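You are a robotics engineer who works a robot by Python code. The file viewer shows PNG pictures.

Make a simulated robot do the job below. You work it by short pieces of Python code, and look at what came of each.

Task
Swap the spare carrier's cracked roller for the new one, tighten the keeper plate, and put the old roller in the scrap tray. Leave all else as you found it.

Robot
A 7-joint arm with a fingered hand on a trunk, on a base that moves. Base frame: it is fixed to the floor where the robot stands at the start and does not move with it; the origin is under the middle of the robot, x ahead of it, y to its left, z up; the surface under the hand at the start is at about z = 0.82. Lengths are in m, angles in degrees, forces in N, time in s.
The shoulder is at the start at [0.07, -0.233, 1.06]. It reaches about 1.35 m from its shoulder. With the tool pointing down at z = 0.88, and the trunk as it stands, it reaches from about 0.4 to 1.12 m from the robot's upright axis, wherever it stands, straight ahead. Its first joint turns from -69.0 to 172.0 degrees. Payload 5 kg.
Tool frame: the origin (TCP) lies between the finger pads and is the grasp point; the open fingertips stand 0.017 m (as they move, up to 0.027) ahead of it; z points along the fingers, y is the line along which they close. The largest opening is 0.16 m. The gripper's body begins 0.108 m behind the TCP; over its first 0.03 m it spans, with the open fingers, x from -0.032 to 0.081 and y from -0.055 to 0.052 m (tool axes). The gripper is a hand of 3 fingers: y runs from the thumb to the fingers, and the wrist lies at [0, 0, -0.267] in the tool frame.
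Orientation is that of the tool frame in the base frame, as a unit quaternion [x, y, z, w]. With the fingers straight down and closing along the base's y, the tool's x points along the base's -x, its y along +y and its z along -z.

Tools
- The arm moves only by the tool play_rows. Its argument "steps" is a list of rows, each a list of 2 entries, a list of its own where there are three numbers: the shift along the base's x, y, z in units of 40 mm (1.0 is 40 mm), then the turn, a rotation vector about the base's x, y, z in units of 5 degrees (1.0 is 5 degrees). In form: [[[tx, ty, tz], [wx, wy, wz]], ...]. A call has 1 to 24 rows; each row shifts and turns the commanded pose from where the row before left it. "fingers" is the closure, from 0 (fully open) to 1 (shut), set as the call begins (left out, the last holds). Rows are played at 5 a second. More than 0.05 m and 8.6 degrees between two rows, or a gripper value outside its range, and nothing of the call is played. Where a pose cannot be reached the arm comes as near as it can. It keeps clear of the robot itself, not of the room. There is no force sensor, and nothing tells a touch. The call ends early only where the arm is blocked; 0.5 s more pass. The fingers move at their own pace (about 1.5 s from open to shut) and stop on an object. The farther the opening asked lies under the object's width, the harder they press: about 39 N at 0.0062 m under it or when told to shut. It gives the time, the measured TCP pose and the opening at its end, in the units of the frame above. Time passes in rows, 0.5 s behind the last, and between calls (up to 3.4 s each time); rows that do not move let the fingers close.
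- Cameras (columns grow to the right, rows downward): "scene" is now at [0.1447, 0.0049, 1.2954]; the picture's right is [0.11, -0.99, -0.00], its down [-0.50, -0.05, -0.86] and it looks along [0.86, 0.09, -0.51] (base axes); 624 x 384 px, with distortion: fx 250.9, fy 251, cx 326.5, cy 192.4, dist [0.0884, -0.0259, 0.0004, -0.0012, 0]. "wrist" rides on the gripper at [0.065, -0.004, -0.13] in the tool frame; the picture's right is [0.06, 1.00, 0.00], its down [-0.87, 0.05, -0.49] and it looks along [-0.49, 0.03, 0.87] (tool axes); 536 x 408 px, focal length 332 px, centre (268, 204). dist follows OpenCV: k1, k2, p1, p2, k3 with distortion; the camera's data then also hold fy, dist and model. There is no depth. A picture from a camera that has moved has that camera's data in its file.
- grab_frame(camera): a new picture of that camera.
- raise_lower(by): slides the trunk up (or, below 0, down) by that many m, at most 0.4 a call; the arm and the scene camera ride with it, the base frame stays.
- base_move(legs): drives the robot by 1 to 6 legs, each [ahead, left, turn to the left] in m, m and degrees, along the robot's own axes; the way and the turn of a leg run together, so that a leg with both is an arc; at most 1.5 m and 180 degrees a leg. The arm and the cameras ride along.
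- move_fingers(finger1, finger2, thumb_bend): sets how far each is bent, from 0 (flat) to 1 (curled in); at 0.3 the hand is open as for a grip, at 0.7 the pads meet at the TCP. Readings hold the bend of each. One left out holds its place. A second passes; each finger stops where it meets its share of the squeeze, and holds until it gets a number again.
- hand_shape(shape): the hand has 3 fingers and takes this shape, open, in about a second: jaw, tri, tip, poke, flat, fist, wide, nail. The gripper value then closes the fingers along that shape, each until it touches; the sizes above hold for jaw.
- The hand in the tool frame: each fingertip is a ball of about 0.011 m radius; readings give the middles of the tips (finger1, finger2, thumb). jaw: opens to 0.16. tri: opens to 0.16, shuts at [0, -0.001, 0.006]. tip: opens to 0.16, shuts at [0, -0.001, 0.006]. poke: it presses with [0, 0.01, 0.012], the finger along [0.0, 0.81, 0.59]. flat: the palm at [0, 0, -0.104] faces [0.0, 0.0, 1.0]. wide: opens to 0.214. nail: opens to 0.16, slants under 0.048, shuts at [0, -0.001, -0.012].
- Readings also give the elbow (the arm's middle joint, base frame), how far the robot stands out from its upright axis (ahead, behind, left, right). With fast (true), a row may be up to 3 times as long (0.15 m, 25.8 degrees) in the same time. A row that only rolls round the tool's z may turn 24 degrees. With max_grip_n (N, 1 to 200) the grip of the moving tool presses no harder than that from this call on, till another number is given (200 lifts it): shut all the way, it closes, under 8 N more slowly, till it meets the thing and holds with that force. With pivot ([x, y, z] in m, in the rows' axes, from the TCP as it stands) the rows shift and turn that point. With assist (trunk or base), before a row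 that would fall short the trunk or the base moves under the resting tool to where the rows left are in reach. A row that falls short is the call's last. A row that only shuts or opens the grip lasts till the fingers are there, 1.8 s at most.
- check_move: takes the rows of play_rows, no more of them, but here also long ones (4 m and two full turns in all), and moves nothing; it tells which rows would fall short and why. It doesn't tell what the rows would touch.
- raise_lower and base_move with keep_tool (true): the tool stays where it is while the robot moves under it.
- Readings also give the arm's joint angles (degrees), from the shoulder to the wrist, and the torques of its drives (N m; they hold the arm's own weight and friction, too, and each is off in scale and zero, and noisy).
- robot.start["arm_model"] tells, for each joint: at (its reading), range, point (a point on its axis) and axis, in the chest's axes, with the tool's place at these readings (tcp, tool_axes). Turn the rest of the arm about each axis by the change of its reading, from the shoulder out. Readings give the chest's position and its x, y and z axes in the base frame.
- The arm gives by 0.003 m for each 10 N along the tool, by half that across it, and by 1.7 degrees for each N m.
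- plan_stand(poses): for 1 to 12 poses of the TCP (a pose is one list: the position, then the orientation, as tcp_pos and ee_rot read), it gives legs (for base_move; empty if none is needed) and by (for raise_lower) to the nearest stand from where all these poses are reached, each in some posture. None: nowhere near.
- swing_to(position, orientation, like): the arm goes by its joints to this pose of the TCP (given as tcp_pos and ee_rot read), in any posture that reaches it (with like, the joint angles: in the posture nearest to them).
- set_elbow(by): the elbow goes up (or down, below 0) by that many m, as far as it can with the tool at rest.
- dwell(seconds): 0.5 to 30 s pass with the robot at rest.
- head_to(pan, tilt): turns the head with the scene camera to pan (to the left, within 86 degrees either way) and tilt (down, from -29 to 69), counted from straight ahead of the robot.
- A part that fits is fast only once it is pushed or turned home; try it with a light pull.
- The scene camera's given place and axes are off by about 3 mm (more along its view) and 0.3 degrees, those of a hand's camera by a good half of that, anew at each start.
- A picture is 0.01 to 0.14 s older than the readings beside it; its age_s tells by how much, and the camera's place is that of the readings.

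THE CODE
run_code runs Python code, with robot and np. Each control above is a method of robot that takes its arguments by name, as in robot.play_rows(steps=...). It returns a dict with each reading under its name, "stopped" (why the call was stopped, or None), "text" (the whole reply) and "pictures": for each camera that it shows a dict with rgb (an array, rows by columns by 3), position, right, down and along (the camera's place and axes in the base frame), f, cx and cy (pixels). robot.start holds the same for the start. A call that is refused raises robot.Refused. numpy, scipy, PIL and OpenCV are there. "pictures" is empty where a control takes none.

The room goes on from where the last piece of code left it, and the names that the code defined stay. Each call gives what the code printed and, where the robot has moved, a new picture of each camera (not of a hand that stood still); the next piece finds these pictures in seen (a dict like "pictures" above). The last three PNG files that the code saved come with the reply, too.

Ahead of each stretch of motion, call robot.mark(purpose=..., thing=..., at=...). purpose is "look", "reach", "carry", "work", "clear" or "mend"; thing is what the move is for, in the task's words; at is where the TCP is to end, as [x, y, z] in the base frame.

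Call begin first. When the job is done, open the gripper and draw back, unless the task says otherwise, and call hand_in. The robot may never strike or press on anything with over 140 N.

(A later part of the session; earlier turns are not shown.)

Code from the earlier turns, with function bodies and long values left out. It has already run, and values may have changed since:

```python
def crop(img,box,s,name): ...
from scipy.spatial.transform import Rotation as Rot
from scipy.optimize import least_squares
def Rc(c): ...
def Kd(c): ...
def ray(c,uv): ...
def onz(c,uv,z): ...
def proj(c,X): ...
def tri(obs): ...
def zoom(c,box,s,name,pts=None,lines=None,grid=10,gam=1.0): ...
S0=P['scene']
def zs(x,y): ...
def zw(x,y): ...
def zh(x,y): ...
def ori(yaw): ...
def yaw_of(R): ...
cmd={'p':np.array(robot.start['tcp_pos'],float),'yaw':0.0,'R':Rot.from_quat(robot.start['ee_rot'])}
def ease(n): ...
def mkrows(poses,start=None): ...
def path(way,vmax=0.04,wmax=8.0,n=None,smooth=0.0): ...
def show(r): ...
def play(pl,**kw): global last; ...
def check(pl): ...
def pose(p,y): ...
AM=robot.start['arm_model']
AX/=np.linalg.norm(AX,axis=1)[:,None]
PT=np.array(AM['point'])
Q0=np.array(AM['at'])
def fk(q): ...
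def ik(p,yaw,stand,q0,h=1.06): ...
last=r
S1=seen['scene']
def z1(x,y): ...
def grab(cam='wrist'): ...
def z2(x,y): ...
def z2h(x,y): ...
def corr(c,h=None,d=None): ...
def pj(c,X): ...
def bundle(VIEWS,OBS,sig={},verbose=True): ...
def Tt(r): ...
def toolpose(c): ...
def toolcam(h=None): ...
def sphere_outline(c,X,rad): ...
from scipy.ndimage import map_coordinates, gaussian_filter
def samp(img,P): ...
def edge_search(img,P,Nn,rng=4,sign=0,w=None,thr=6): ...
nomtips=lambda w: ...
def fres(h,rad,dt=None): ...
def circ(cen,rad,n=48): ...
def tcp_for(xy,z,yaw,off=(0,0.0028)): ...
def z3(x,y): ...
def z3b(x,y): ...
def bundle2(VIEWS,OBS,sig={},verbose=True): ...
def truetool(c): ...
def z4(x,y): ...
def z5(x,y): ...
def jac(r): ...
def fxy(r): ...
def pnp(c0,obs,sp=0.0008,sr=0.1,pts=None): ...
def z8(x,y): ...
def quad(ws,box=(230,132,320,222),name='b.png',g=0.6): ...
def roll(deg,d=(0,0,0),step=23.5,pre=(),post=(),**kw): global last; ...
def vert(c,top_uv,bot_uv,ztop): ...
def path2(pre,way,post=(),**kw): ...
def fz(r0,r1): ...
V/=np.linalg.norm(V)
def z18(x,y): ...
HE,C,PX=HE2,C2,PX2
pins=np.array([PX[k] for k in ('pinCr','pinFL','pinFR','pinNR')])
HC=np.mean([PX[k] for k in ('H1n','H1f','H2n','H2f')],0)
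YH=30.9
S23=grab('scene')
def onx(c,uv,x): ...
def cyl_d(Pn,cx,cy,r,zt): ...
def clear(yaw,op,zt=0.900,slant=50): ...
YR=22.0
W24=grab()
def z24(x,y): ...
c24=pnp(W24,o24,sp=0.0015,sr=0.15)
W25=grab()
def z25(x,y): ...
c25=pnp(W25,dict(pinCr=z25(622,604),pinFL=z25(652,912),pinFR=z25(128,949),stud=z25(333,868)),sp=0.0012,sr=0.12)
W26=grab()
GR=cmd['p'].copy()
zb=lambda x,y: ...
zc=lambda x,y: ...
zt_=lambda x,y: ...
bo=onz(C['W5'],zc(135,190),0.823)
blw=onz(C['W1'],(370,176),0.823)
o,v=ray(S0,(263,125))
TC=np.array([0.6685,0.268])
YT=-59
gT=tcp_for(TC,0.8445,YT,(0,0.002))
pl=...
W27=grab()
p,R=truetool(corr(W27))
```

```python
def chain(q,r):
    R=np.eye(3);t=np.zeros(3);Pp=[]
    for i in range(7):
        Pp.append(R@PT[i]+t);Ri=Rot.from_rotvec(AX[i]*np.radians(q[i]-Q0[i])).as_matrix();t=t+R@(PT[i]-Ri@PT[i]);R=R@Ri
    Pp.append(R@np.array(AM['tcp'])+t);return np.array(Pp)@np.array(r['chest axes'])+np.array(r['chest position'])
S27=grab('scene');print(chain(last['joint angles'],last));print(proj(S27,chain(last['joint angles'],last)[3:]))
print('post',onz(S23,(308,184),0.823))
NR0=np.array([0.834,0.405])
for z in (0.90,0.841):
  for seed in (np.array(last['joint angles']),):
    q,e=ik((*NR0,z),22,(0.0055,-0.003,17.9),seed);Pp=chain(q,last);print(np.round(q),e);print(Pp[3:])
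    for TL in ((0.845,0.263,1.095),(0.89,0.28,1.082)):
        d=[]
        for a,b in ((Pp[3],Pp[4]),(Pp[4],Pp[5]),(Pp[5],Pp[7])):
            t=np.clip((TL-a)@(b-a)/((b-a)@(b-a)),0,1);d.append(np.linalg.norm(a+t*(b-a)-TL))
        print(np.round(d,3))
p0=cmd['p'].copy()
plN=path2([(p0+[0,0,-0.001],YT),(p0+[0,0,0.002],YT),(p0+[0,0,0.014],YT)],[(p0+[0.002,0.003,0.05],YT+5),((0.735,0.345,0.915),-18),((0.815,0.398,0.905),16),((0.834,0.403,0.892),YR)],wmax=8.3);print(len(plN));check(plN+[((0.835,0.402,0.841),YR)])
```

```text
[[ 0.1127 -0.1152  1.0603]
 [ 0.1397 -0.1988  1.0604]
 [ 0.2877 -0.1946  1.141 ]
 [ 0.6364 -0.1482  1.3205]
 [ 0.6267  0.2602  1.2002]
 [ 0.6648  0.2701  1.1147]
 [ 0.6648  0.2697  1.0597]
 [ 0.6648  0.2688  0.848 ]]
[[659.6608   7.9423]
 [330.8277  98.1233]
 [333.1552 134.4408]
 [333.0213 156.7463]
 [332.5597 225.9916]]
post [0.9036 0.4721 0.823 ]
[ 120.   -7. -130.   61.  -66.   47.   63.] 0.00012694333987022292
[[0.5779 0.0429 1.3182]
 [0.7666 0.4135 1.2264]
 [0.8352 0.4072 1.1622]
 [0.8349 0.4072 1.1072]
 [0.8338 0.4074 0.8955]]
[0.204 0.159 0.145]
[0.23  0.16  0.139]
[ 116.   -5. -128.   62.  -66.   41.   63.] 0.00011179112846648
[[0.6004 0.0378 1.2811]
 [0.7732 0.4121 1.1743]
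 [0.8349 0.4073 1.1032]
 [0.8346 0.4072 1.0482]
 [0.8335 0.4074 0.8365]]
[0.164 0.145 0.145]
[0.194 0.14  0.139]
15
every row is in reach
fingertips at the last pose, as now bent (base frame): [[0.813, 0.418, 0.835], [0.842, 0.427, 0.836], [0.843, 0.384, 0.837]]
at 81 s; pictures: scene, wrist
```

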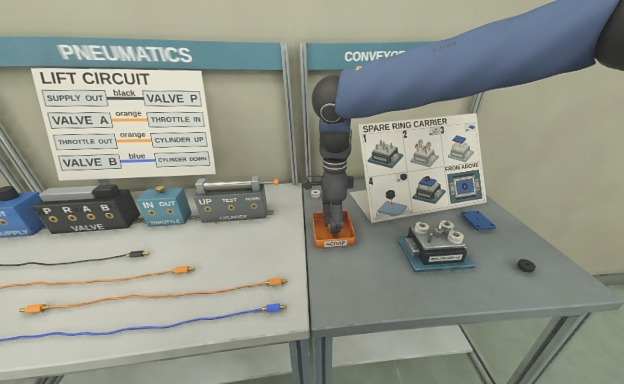

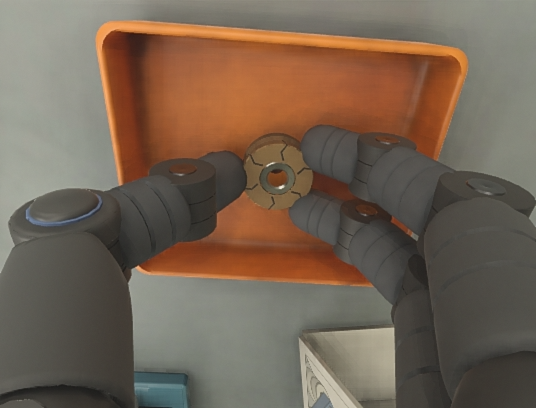

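```python
robot.mark(purpose='reach',thing="new roller",at=[0.835,0.402,0.841])
r=play(plN,fingers=0.75);W28=grab();c=corr(W28);p,R=truetool(c);print(p,yaw_of(R))
zoom(W28,(220,90,330,200),9,'a.png')
S28=grab('scene');zoom(S28,(290,170,370,255),10,'b.png')
```

```text
t 84.2 stop None tcp [0.8326 0.4048 0.8926] err mm [-1.4  1.8  0.6] yaw 21.90 (cmd 22.00) tilt [0. 0.] w 0.0406
  tips [[0.0152, 0.0301, 0.0055], [-0.0149, 0.0308, 0.0062], [0.0004, -0.0306, 0.0041]] bend [0.6, 0.6, 0.6]
  q [121.2, -6.3, -130.4, 62.6, -64.2, 46.9, 64.7] tau [57.28, 10.33, 9.61, -12.93, 0.14, 0.04, 0.24] chest [0.0055, -0.0008, 1.0585]
[0.8328 0.4036 0.8943] 21.782000569564953
at 84 s; pictures: scene, wrist, a.png, b.png
```

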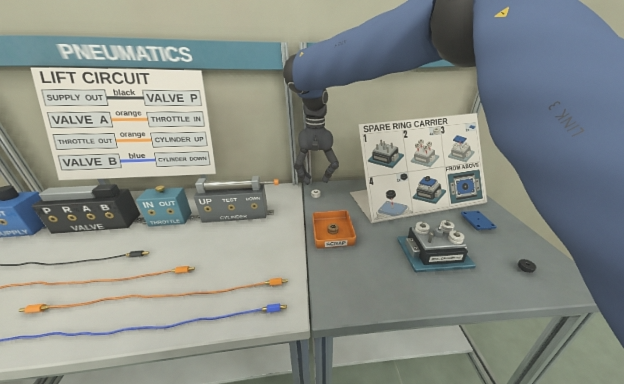

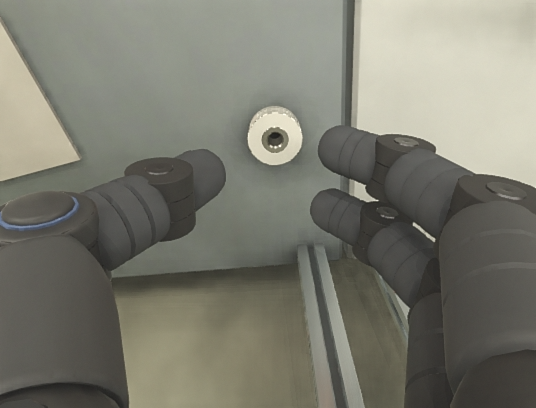

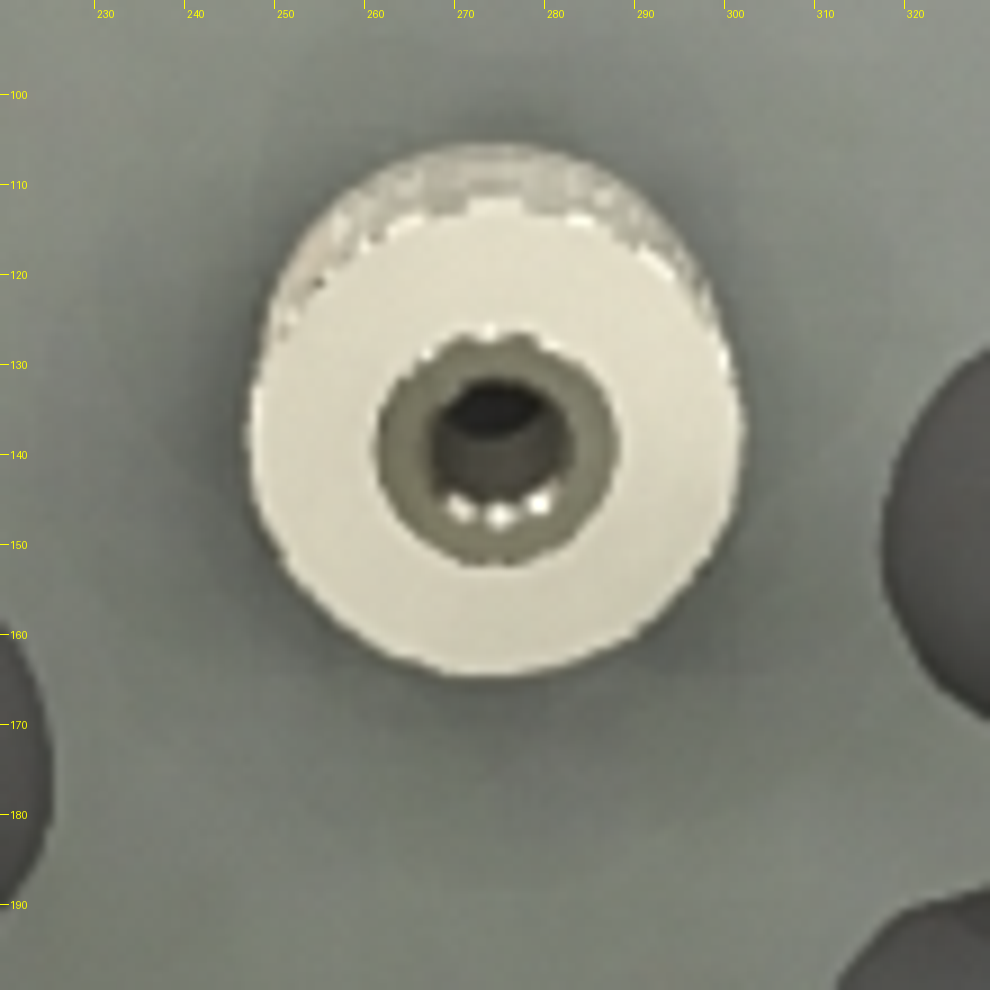

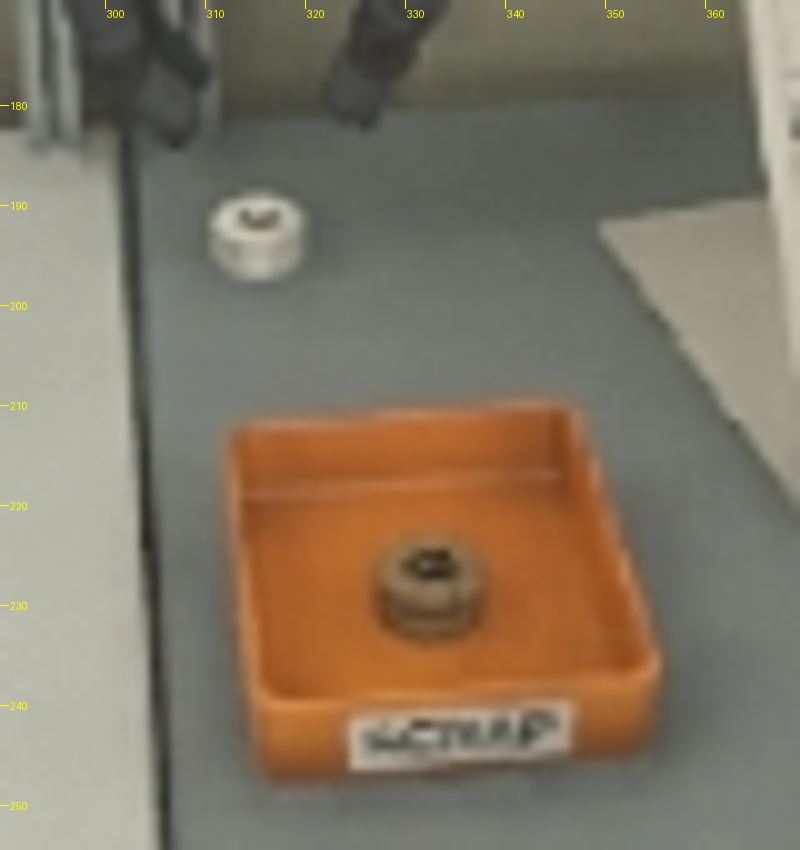

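```python
def circ_pts(c,cen,rad,angs,Rm=np.eye(3)):
    t=np.radians(angs);D=np.c_[np.cos(t),np.sin(t),0*t]@Rm.T
    A=pj(c,cen+rad*D);B=pj(c,cen+(rad+1e-4)*D);T=pj(c,cen+rad*np.c_[np.cos(t+1e-3),np.sin(t+1e-3),0*t]@Rm.T)-A
    Nn=np.c_[T[:,1],-T[:,0]];Nn/=np.linalg.norm(Nn,axis=1)[:,None];Nn*=np.sign(((B-A)*Nn).sum(1))[:,None]
    return A,Nn
def fit_circle(c,img,cen,rad,angs,free='xyz',sign=0,rng=3,it=3,Rm=np.eye(3),w=None):
    x=np.r_[cen,rad].astype(float);idx=['xyzr'.index(k) for k in free]
    for _ in range(it):
        A,Nn=circ_pts(c,x[:3],x[3],angs,Rm);E,ok=edge_search(img,A,Nn,rng=rng,sign=sign,w=w)
        def f(d):
            y=x.copy();y[idx]+=d;A2,N2=circ_pts(c,y[:3],y[3],angs,Rm);return ((A2-E)*N2).sum(1)[ok]
        s=least_squares(f,np.zeros(len(idx)),x_scale=1e-3,loss='soft_l1',f_scale=0.3);x[idx]+=s.x
    return x,np.sqrt(np.mean(s.fun**2)),ok.sum()
far=np.arange(22-95,22+96,6.)
print('FL',fit_circle(c24,W24['rgb'],np.r_[pins[1,:2],0.898],0.016,np.arange(22-60,22+96,6.),'xyr',sign=-1))
print('old',fit_circle(c24,W24['rgb'],np.r_[pins[0,:2],0.898],0.016,far,'xyr'))
c=corr(W28);n0=onz(c,(274.5,139),0.839)
for z in (0.836,0.838,0.840): print(z,fit_circle(c,W28['rgb'],onz(c,(274.5,139),z),0.016,far,'xyr',sign=-1),fit_circle(c,W28['rgb'],onz(c,(274.5,139),z),0.0075,np.arange(0,360,10.),'xyr',sign=1))
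print('FL hub',fit_circle(c24,W24['rgb'],np.r_[pins[1,:2],0.898],0.0075,np.arange(22+50,22+310,10.),'xyr',sign=1))
print(tri([(c,np.array((274.5,139.))),(S0,zt_(194,189))]))
```

```text
FL (array([0.7011, 0.0372, 0.898 , 0.016 ]), np.float64(0.2460300271001627), np.int64(26))
old (array([0.6652, 0.0161, 0.898 , 0.0157]), np.float64(0.5111317698019677), np.int64(31))
0.836 (array([0.8311, 0.4071, 0.836 , 0.016 ]), np.float64(0.15810096247445332), np.int64(32)) (array([0.8314, 0.4073, 0.836 , 0.0079]), np.float64(0.29653335742484493), np.int64(36))
0.838 (array([0.8305, 0.4068, 0.838 , 0.0159]), np.float64(0.1580938107323806), np.int64(32)) (array([0.8308, 0.407 , 0.838 , 0.0078]), np.float64(0.296537013800973), np.int64(36))
0.84 (array([0.8299, 0.4064, 0.84  , 0.0157]), np.float64(0.1580826876191117), np.int64(32)) (array([0.8302, 0.4067, 0.84  , 0.0077]), np.float64(0.2965344213879994), np.int64(36))
FL hub (array([0.7018, 0.0376, 0.898 , 0.0079]), np.float64(0.2827061276317902), np.int64(26))
(array([0.83  , 0.405 , 0.8416]), [array([-2.2,  0.2]), array([-0.4,  0.1])])
at 84 s; pictures: none, as the robot has not moved
```

```python
g=np.array([0.834-0.0015,0.403+0.0004,0.840])
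r=play(path([(g,YR)],vmax=0.014),fingers=0.76);print(fxy(r));W29=grab();c=corr(W29);p,R=truetool(c);print(p,yaw_of(R))
tc=toolcam(HE)
def roller_in_tool(W,angs,init=(0,0.003,0.002),free='xyz',**kw):
    x,e,n=fit_circle(tc,W['rgb'],np.array(init,float),0.016,angs,free,**kw);return np.round(x*1e3,2),round(e,2),n
print('new',roller_in_tool(W29,np.arange(85,276,5.),sign=-1,rng=5),'old',roller_in_tool(W25,np.arange(85,276,5.),rng=3))
quad((W25,W29),box=(215,115,335,235),g=0.8)
```

```text
t 85.6 stop None tcp [0.833  0.4041 0.8408] err mm [0.5 0.7 0.8] yaw 21.68 (cmd 22.00) tilt [0. 0.] w 0.0376
  tips [[0.015, 0.0295, 0.0069], [-0.0143, 0.0301, 0.0061], [-0.0004, -0.0307, 0.0053]] bend [0.6, 0.6, 0.61]
  q [117.8, -5.5, -129.4, 64.1, -62.9, 42.4, 66.4] tau [58.95, 8.92, 10.85, -12.05, 0.14, -0.01, 0.24] chest [0.0057, -0.0007, 1.0584]
[0.3 0.2]
[0.8338 0.4039 0.842 ] 21.61660933812856
new (array([ 0.12,  3.98,  5.71, 16.  ]), np.float64(0.2), np.int64(39)) old (array([ 1.16,  3.13,  3.85, 16.  ]), np.float64(0.84), np.int64(39))
at 86 s; pictures: scene, wrist, b.png
```

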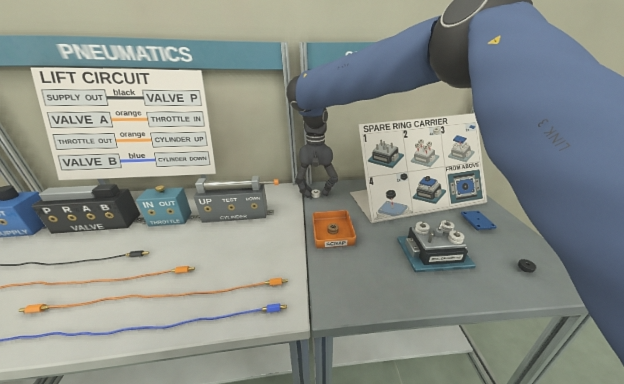

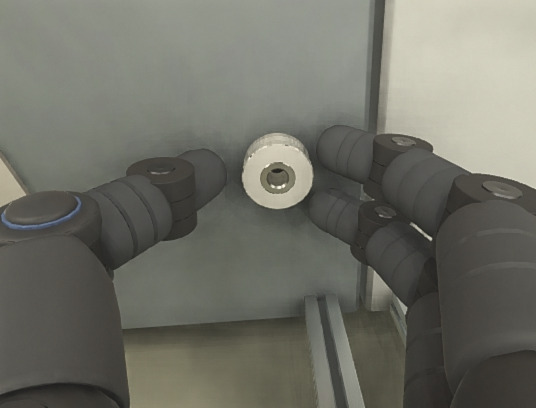

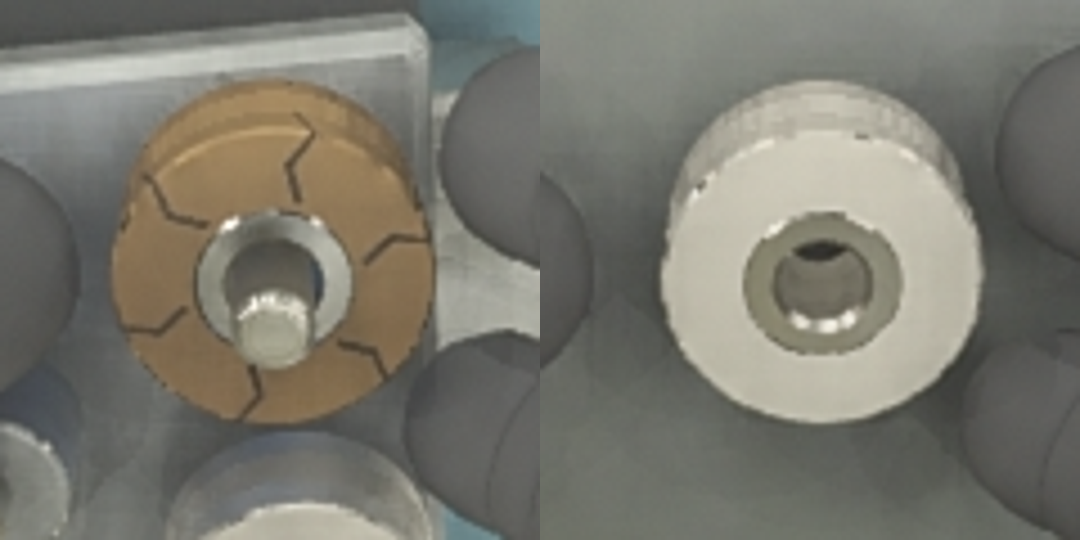

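```python
ra=last;g=cmd['p']+ori(YR).apply([0,0.0007,0.0018])
r=play([(g,YR)]*5,fingers=1.0,max_grip_n=20);print(fxy(r),fz(ra,r));W30=grab();p,R=truetool(corr(W30));print(p,yaw_of(R))
print('new',roller_in_tool(W30,np.r_[np.arange(160,245,5.),np.arange(80,100,5.),np.arange(300,330,5.)],sign=-1,rng=4))
quad((W26,W30),box=(215,115,335,235),g=0.8)
```

```text
t 86.8 stop None tcp [0.8342 0.406  0.8382] err mm [2. 2. 0.] yaw 21.68 (cmd 22.00) tilt [0.11 0.02] w 0.0227
  tips [[0.0159, 0.021, 0.0065], [-0.0152, 0.0199, 0.006], [-0.0008, -0.0229, 0.004]] bend [0.65, 0.65, 0.64]
  q [117.3, -5.4, -128.6, 63.6, -64.0, 41.8, 65.7] tau [58.04, 9.01, 11.33, -11.52, 0.03, 0.05, 0.24] chest [0.0056, 0.0003, 1.0576]
[ 0.1 -0.1] [-0.5 -0.2 -0.4]
[0.8342 0.4049 0.8395] 21.662767388115135
new (array([ 0.24,  2.17,  4.36, 16.  ]), np.float64(0.2), np.int64(26))
at 87 s; pictures: scene, wrist, b.png
```

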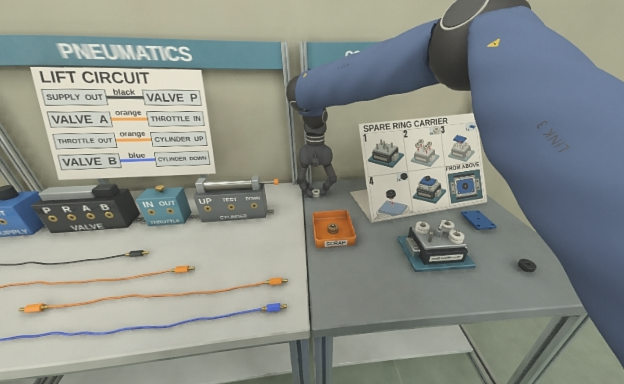

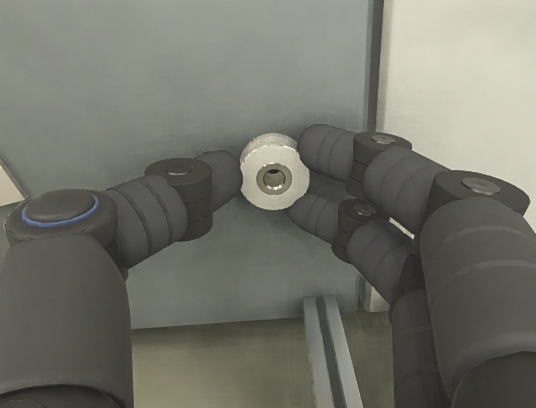

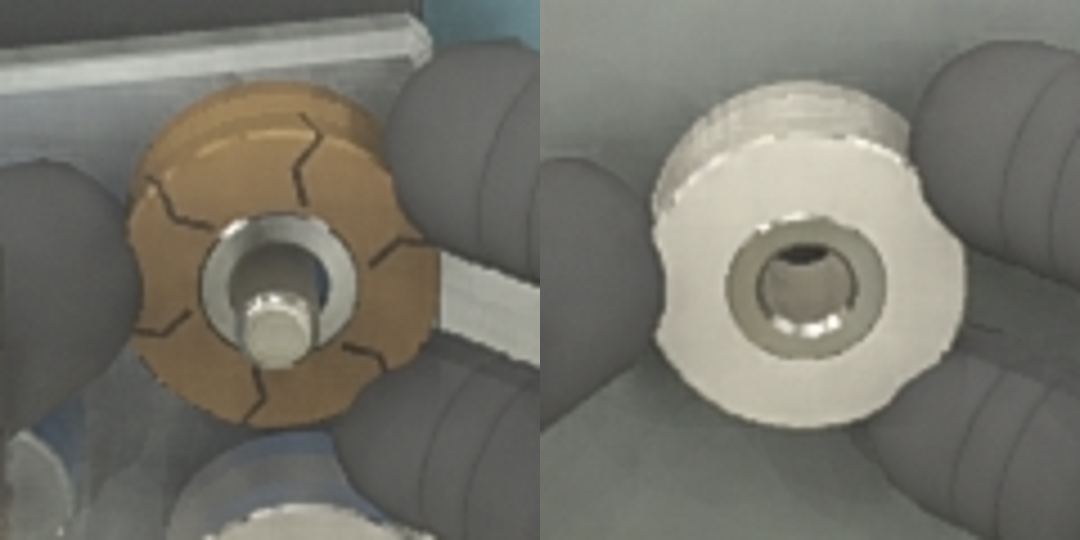

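```python
p0=cmd['p'].copy();gI=tcp_for(pins[0,:2],0.932,YR,(0.0,0.0022))
pl=path2([(p0+[0,0,0.003],YR),(p0+[0,0,0.012],YR)],[(p0+[-0.012,-0.004,0.05],YR),((0.74,0.345,0.93),YR),((0.68,0.22,0.955),YR),((0.667,0.05,0.958),YR),((*gI[:2],0.945),YR)],[((*gI[:2],0.936),YR),(gI,YR)],vmax=0.045);print(len(pl))
robot.mark(purpose='carry',thing="new roller",at=[*gI[:2],0.901])
r=play(pl);print(fxy(r));W31=grab();c=corr(W31);p,R=truetool(c);print(p,yaw_of(R))
print('new',roller_in_tool(W31,np.r_[np.arange(160,245,5.),np.arange(80,100,5.),np.arange(300,330,5.)],rng=3))
zoom(W31,(120,40,400,300),4,'a.png',pts=pj(c,np.array([PX[k] for k in PX if k[0] in 'ps'])),gam=0.75);quad((W30,W31),box=(215,115,335,235),g=0.8)
```

```text
17
t 90.7 stop None tcp [0.6661 0.0138 0.9327] err mm [-0.5 -0.3  0.7] yaw 21.68 (cmd 22.00) tilt [-0.18 -0.27] w 0.0217
  tips [[0.0143, 0.0203, 0.007], [-0.0152, 0.0199, 0.006], [0.0001, -0.0218, 0.004]] bend [0.65, 0.65, 0.64]
  q [136.9, 36.8, -122.2, 120.4, -70.8, 30.3, 74.3] tau [39.67, -10.76, 15.37, -9.76, 0.05, 0.03, 0.09] chest [0.0048, -0.0024, 1.0596]
[ 0.2 -0. ]
[0.6664 0.0142 0.9328] 21.740955774974868
new (array([ 0.35,  2.88,  3.82, 16.  ]), np.float64(0.67), np.int64(26))
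at 91 s; pictures: scene, wrist, a.png, b.png
```

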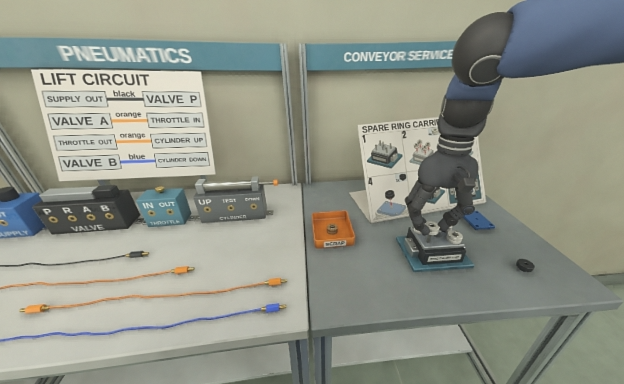

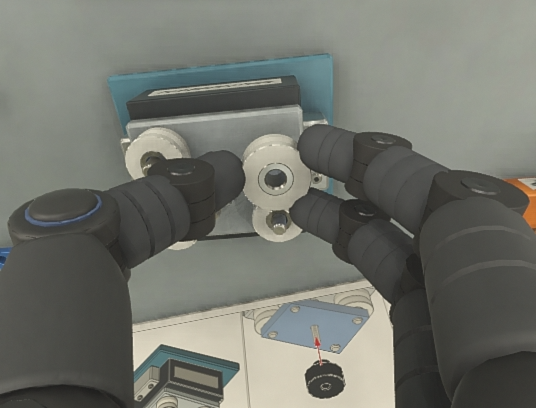

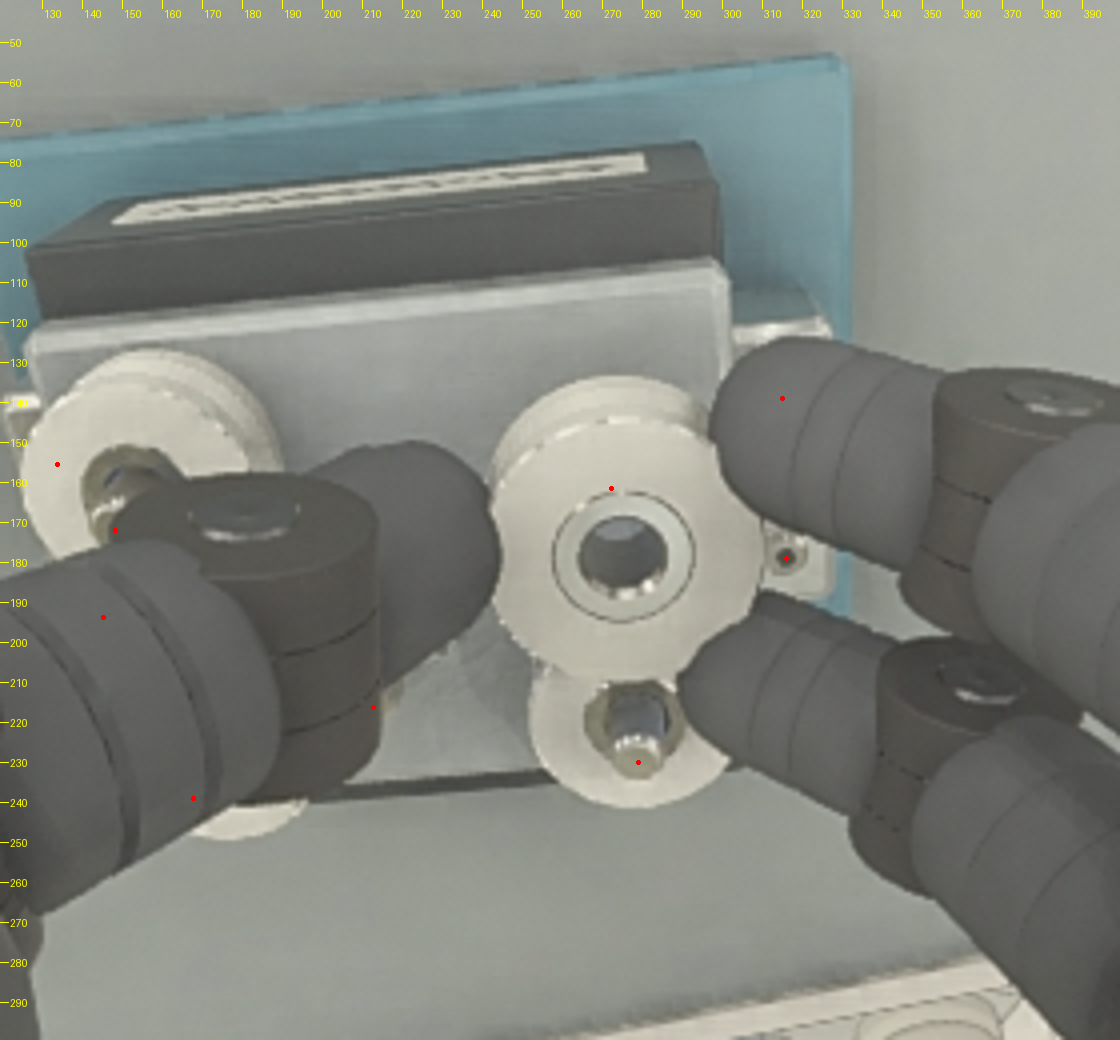

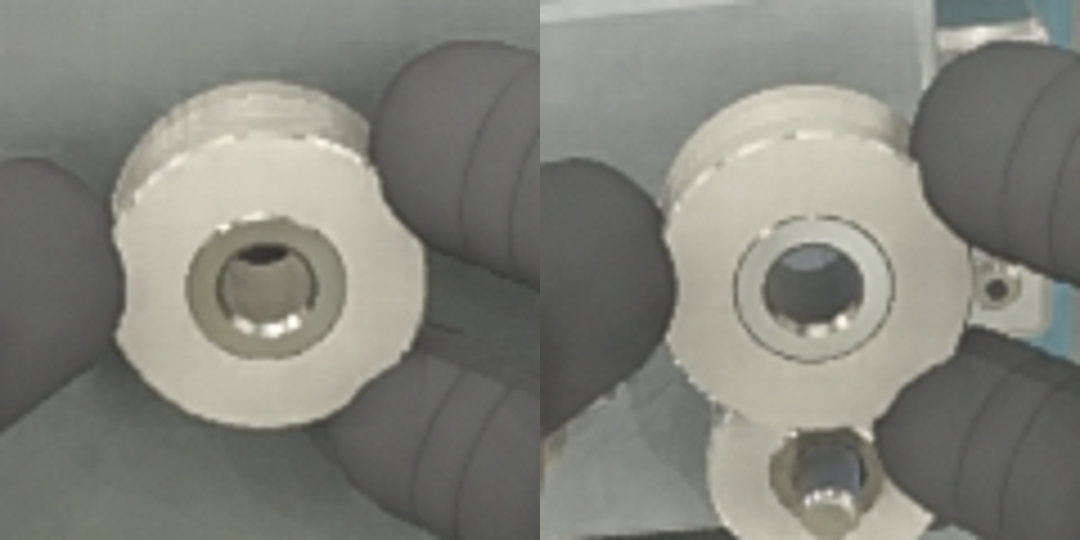

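```python
def track(cA,X,cB,nrm=(0,0,1),half=7,uvB=None):
    """patch around X as seen in cA, found in cB (plane-induced affine, translation refined)"""
    uA=pj(cA,X)[0];uB=pj(cB,X)[0] if uvB is None else np.array(uvB,float);nrm=np.array(nrm,float)
    def tr(uv):
        o,v=ray(cA,uv);return pj(cB,o+v*((X-o)@nrm)/(v@nrm))[0]
    A=np.c_[tr(uA+[1,0])-tr(uA),tr(uA+[0,1])-tr(uA)]
    g=np.stack(np.meshgrid(np.arange(-half,half+1.),np.arange(-half,half+1.)),-1).reshape(-1,2)
    IA=gaussian_filter(cA['rgb'].astype(float),(.6,.6,0));IB=gaussian_filter(cB['rgb'].astype(float),(.6,.6,0))
    def nz(v): v=v-v.mean(0);return (v/np.linalg.norm(v)).ravel()
    T=nz(samp(IA,uA+g));gB=g@A.T
    def sm(P): return np.stack([map_coordinates(IB[...,k],[P[:,1],P[:,0]],order=1,mode='nearest') for k in range(3)],-1)
    best=max(((nz(sm(uB+[dx,dy]+gB))@T,dx,dy) for dx in range(-4,5) for dy in range(-4,5)))
    s=least_squares(lambda d:nz(sm(uB+d+gB))-T,np.array(best[1:],float)+.01,diff_step=None,x_scale=1)
    return uB+s.x,1-s.cost
LM={}
for nm,uv,z,nrm in (('labTR',z24(650,155),0.85,-V),('labBL',z24(155,205),0.855,-V),('deckR',z24(720,252),0.882,(0,0,1)),('baseR',z24(835,58),0.833,(0,0,1)),('bodyTR',z24(700,137),0.835,-V)):
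    X_=onz(c24,uv,z)
    for it in range(2):
        u2,q=track(c24,X_,c25,nrm);X_,res=tri([(c24,uv),(c25,u2)])
    u3,q3=track(c24,X_,corr(W31),nrm);u4,q4=track(c25,X_,corr(W31),nrm);print(nm,X_,res,round(q,2),u3,round(q3,2),u4,round(q4,2));LM[nm]=(X_,(u3+u4)/2)
ALL=dict(PX);ALL.update({k:v[0] for k,v in LM.items()})
o31={k:v[1] for k,v in LM.items()};o31['pinFL']=z25(638,764);o31['sL2']=z25(786,558)
c31=pnp(W31,o31,sp=0.001,sr=0.12,pts=ALL)
zoom(W31,(250,155,300,240),12,'a.png',pts=pj(c31,pins))
zoom(W25,(250,155,300,280),8,'b.png')
```

```text
labTR [0.6401 0.0114 0.825 ] [array([ 0.1, -0. ]), array([-0.2,  0. ])] 0.99 [280.8336  80.2777] 1.0 [280.7107  80.2819] 0.99
labBL [ 0.6782 -0.0622  0.852 ] [array([-0.4, -0.9]), array([0.6, 1.1])] 0.99 [148.5754  92.8259] 0.99 [149.6014  93.8364] 0.98
deckR [0.6446 0.0255 0.8557] [array([ 0.5, -0.2]), array([-0.6,  0.3])] 0.97 [299.9047 105.9177] 1.0 [299.1131 105.8347] 0.99
baseR [0.6111 0.0317 0.8325] [array([ 0.2, -1.1]), array([-0.3,  1.4])] 0.95 [330.6756  53.433 ] 0.96 [330.8399  55.0532] 0.94
bodyTR [0.6342 0.0195 0.815 ] [array([ 0.4, -0.3]), array([-0.5,  0.4])] 0.99 [294.5211  75.2773] 0.99 [294.0235  75.5803] 1.0
pnp d [-0.29 -0.04  0.41] [ 0.03 -0.03 -0.  ] res 1.04 tool [0.6662 0.0143 0.9332] yaw 21.74 [-0.05 -0.33] stud in tool [-25.72 -26.26  11.54]
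at 91 s; pictures: a.png, b.png
```

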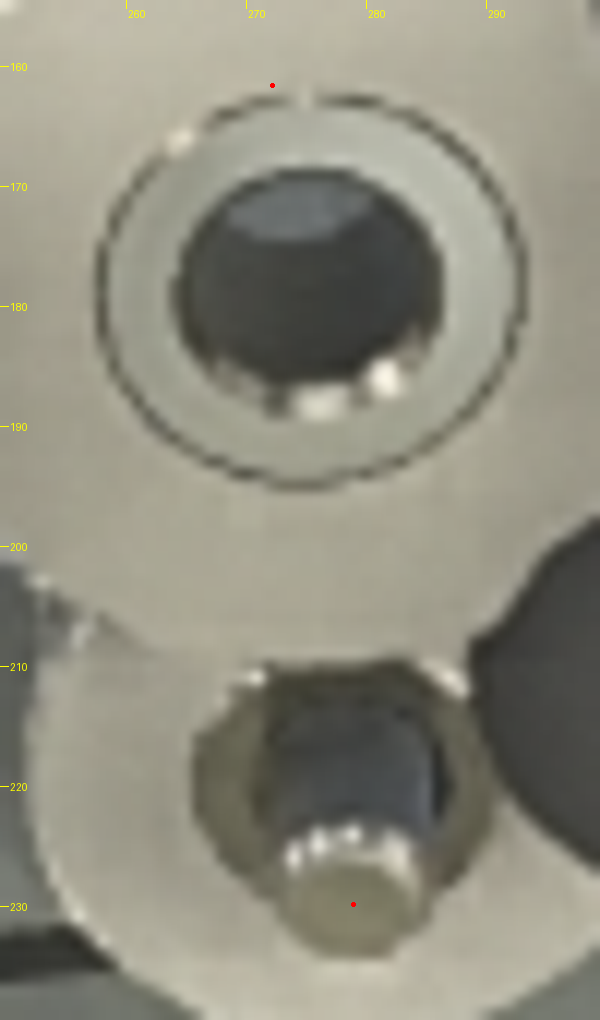

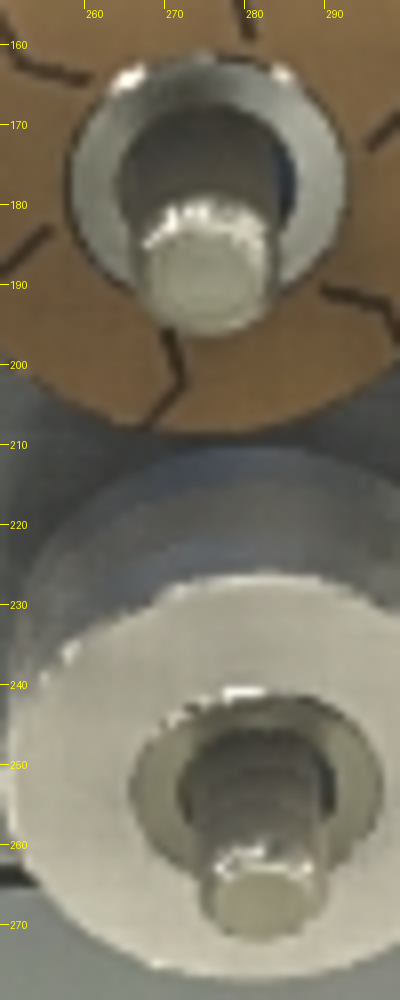

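```python
p31,R31=truetool(c31)
for zt in (0.0015,0.003):
    top=onz(tc,(275.45,178.6),zt)
    x,e,n=fit_circle(tc,W31['rgb'],top+[0,0,0.015],0.016,np.arange(-55,56,5.),'xy',rng=2.5,sign=-1)
    far_=onz(tc,(274.3,174.5),zt+0.0155)
    print('top',top*1e3,'bottom rim centre',x*1e3,e,n,'bore far edge',far_*1e3)
    print(' world offset top/bottom from pin',(p31+R31.apply(top)-pins[0])*1e3,(p31+R31.apply(x[:3])-pins[0])*1e3)
# same measure on the old roller while on its pin
top=onz(tc,(275.4,177.2),0.0022);x,e,n=fit_circle(tc,W25['rgb'],top+[0,0,0.015],0.016,np.arange(-55,56,5.),'xy',rng=2.5,sign=0);p25,R25=truetool(c25)
print('old',top*1e3,x*1e3,e,(p25+R25.apply(top)-pins[0])*1e3,(p25+R25.apply(x[:3])-pins[0])*1e3)
```

```text
top [1.6199 2.998  1.5   ] bottom rim centre [ 1.0527  2.6054 16.5    16.    ] 0.40008440609846824 18 bore far edge [-3.521  3.145 17.   ]
 world offset top/bottom from pin [-2.2187  0.2942 24.0601] [-1.5585  0.0523  9.0607]
top [0.9138 3.0813 3.    ] bottom rim centre [ 0.5641  2.5789 18.     16.    ] 0.4590362096473608 19 bore far edge [-4.2051  3.2211 18.5   ]
 world offset top/bottom from pin [-1.5948  0.6244 22.5576] [-1.096   0.1999  7.5594]
old [1.9643 2.9665 2.2   ] [ 1.5245  2.968  17.2    16.    ] 0.3665603185607493 [-1.522  -0.3459 -9.6396] [ -1.0789  -0.2002 -24.6388]
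at 91 s; pictures: none, as the robot has not moved
```

```python
ra=last;g=cmd['p']+[0.0009,-0.0002,0]
r=play([(g+[0,0,dz],YR) for dz in (-0.002,-0.005,-0.008,-0.011,-0.014)]);print(fxy(r),fz(ra,r));W32=grab();p,R=truetool(corr(W32));print(p,yaw_of(R));quad((W31,W32),box=(215,115,335,235),g=0.8)
```

```text
t 91.9 stop None tcp [0.6674 0.0155 0.9174] err mm [-0.1  1.6 -0.6] yaw 21.90 (cmd 22.00) tilt [-0.18 -0.27] w 0.0217
  tips [[0.0143, 0.0203, 0.007], [-0.0152, 0.0199, 0.006], [0.0001, -0.0218, 0.004]] bend [0.65, 0.65, 0.64]
  q [136.1, 36.8, -123.0, 120.9, -69.7, 29.0, 74.8] tau [40.01, -10.56, 14.96, -9.0, 0.07, 0.14, 0.22] chest [0.005, -0.0024, 1.0594]
[-0.3 -0. ] [-0.5 -0.2 -0.4]
[0.6667 0.0136 0.9172] 21.666873437016616
at 92 s; pictures: scene, wrist, b.png
```

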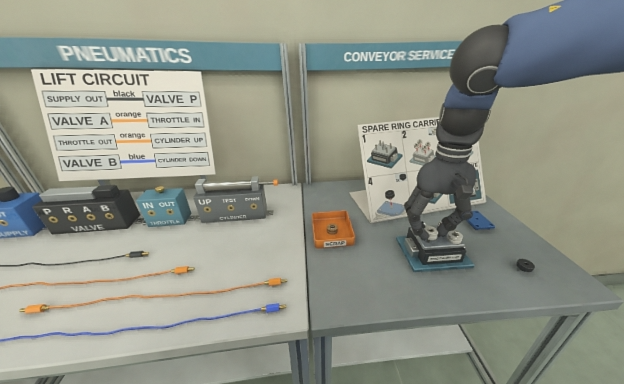

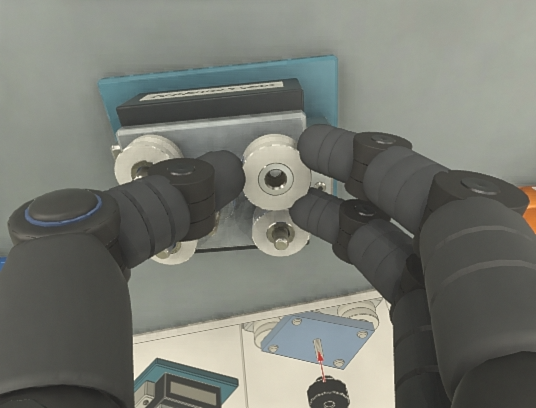

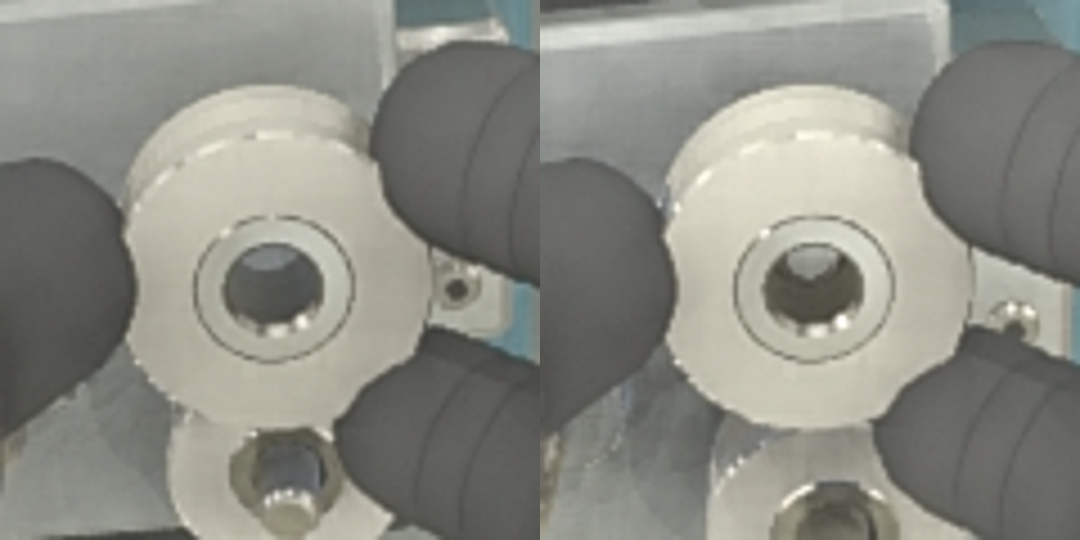

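```python
ra=last;g=cmd['p'].copy()
r=play([(np.r_[g[:2],z],YR) for z in (0.914,0.909,0.904,0.901,0.899,0.898)]);print(fxy(r),fz(ra,r));W33=grab();p,R=truetool(corr(W33));print(p,yaw_of(R));quad((W26,W33),box=(215,115,335,295),g=0.8)
```

```text
t 93.6 stop None tcp [0.6671 0.0159 0.8993] err mm [-0.4  2.   1.3] yaw 21.90 (cmd 22.00) tilt [-0.2  -0.16] w 0.0216
  tips [[0.0143, 0.0203, 0.007], [-0.0152, 0.0199, 0.006], [0.0001, -0.0218, 0.004]] bend [0.65, 0.65, 0.64]
  q [134.4, 37.0, -123.1, 121.3, -69.1, 27.2, 75.2] tau [38.48, -10.76, 14.26, -8.92, 0.1, -0.12, 0.13] chest [0.0048, -0.0024, 1.0595]
[0.7 0.2] [ 0.9  0.3 -2.5]
[0.6673 0.0146 0.9002] 21.69647020676372
at 94 s; pictures: scene, wrist, b.png
```

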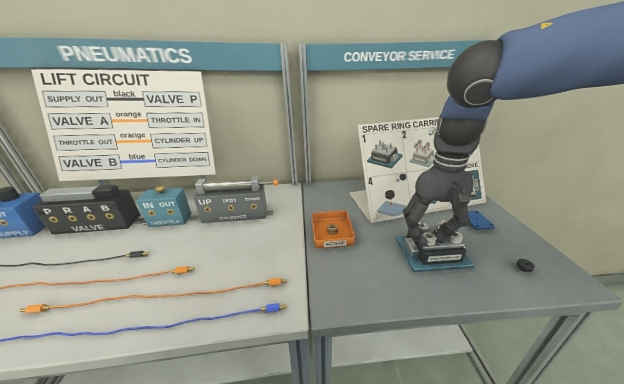

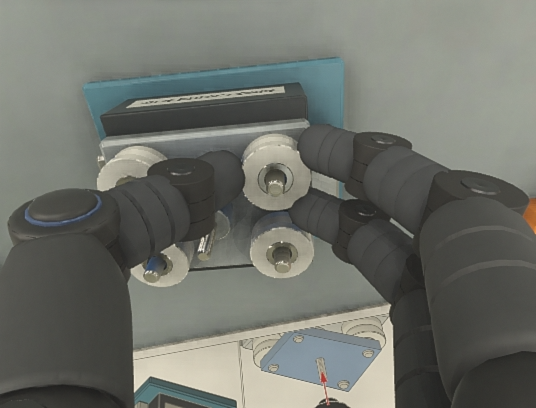

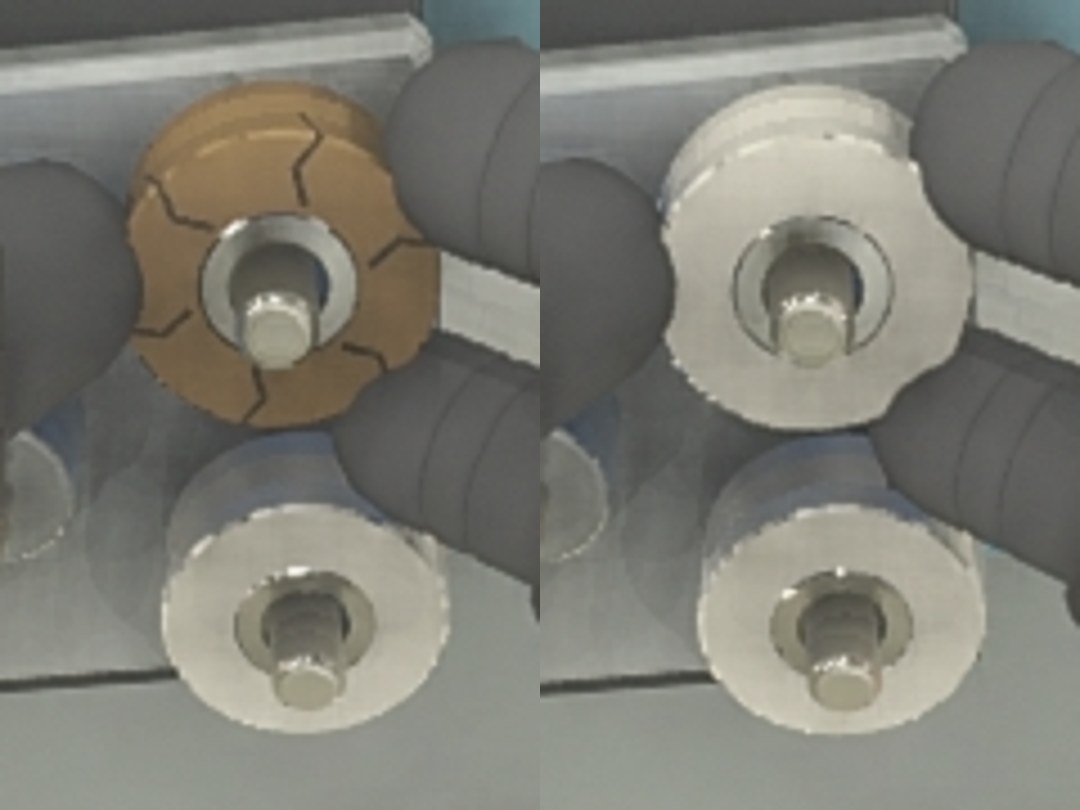

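```python
p0=cmd['p'].copy()
pl=path2([(p0+[0,0,0.0015],YR),(p0+[0,0,0.006],YR),(p0+[0,0,0.02],YR),(p0+[0,0,0.04],YR)],[(p0+[0.012,-0.006,0.06],YR+1),((0.78,-0.048,0.955),26),((0.87,-0.097,0.91),30),((*HC[:2],0.88),YH)]);print(len(pl))
robot.mark(purpose='reach',thing="keeper plate",at=[*HC[:2],0.8405])
r=play(pl,fingers=0.78);W34=grab();c=corr(W34);p,R=truetool(c);print(p,yaw_of(R))
S34=grab('scene');zoom(S34,(395,195,505,275),10,'c.png')
zoom(W34,(190,50,360,240),5,'a.png')
```

```text
14
t 96.9 stop None tcp [ 0.8877 -0.1063  0.8791] err mm [-2.4  1.1 -0.9] yaw 30.74 (cmd 30.90) tilt [ 0.06 -0.22] w 0.035
  tips [[0.0145, 0.0293, 0.0064], [-0.0146, 0.0281, 0.0055], [-0.0002, -0.0289, 0.0051]] bend [0.61, 0.62, 0.62]
  q [131.6, 38.6, -136.6, 94.5, -70.1, 29.3, 35.0] tau [46.81, -14.93, 16.0, -8.84, 0.14, 0.01, 0.2] chest [0.0062, -0.0032, 1.0589]
[ 0.8884 -0.108   0.88  ] 30.729652328978403
at 97 s; pictures: scene, wrist, c.png, a.png
```

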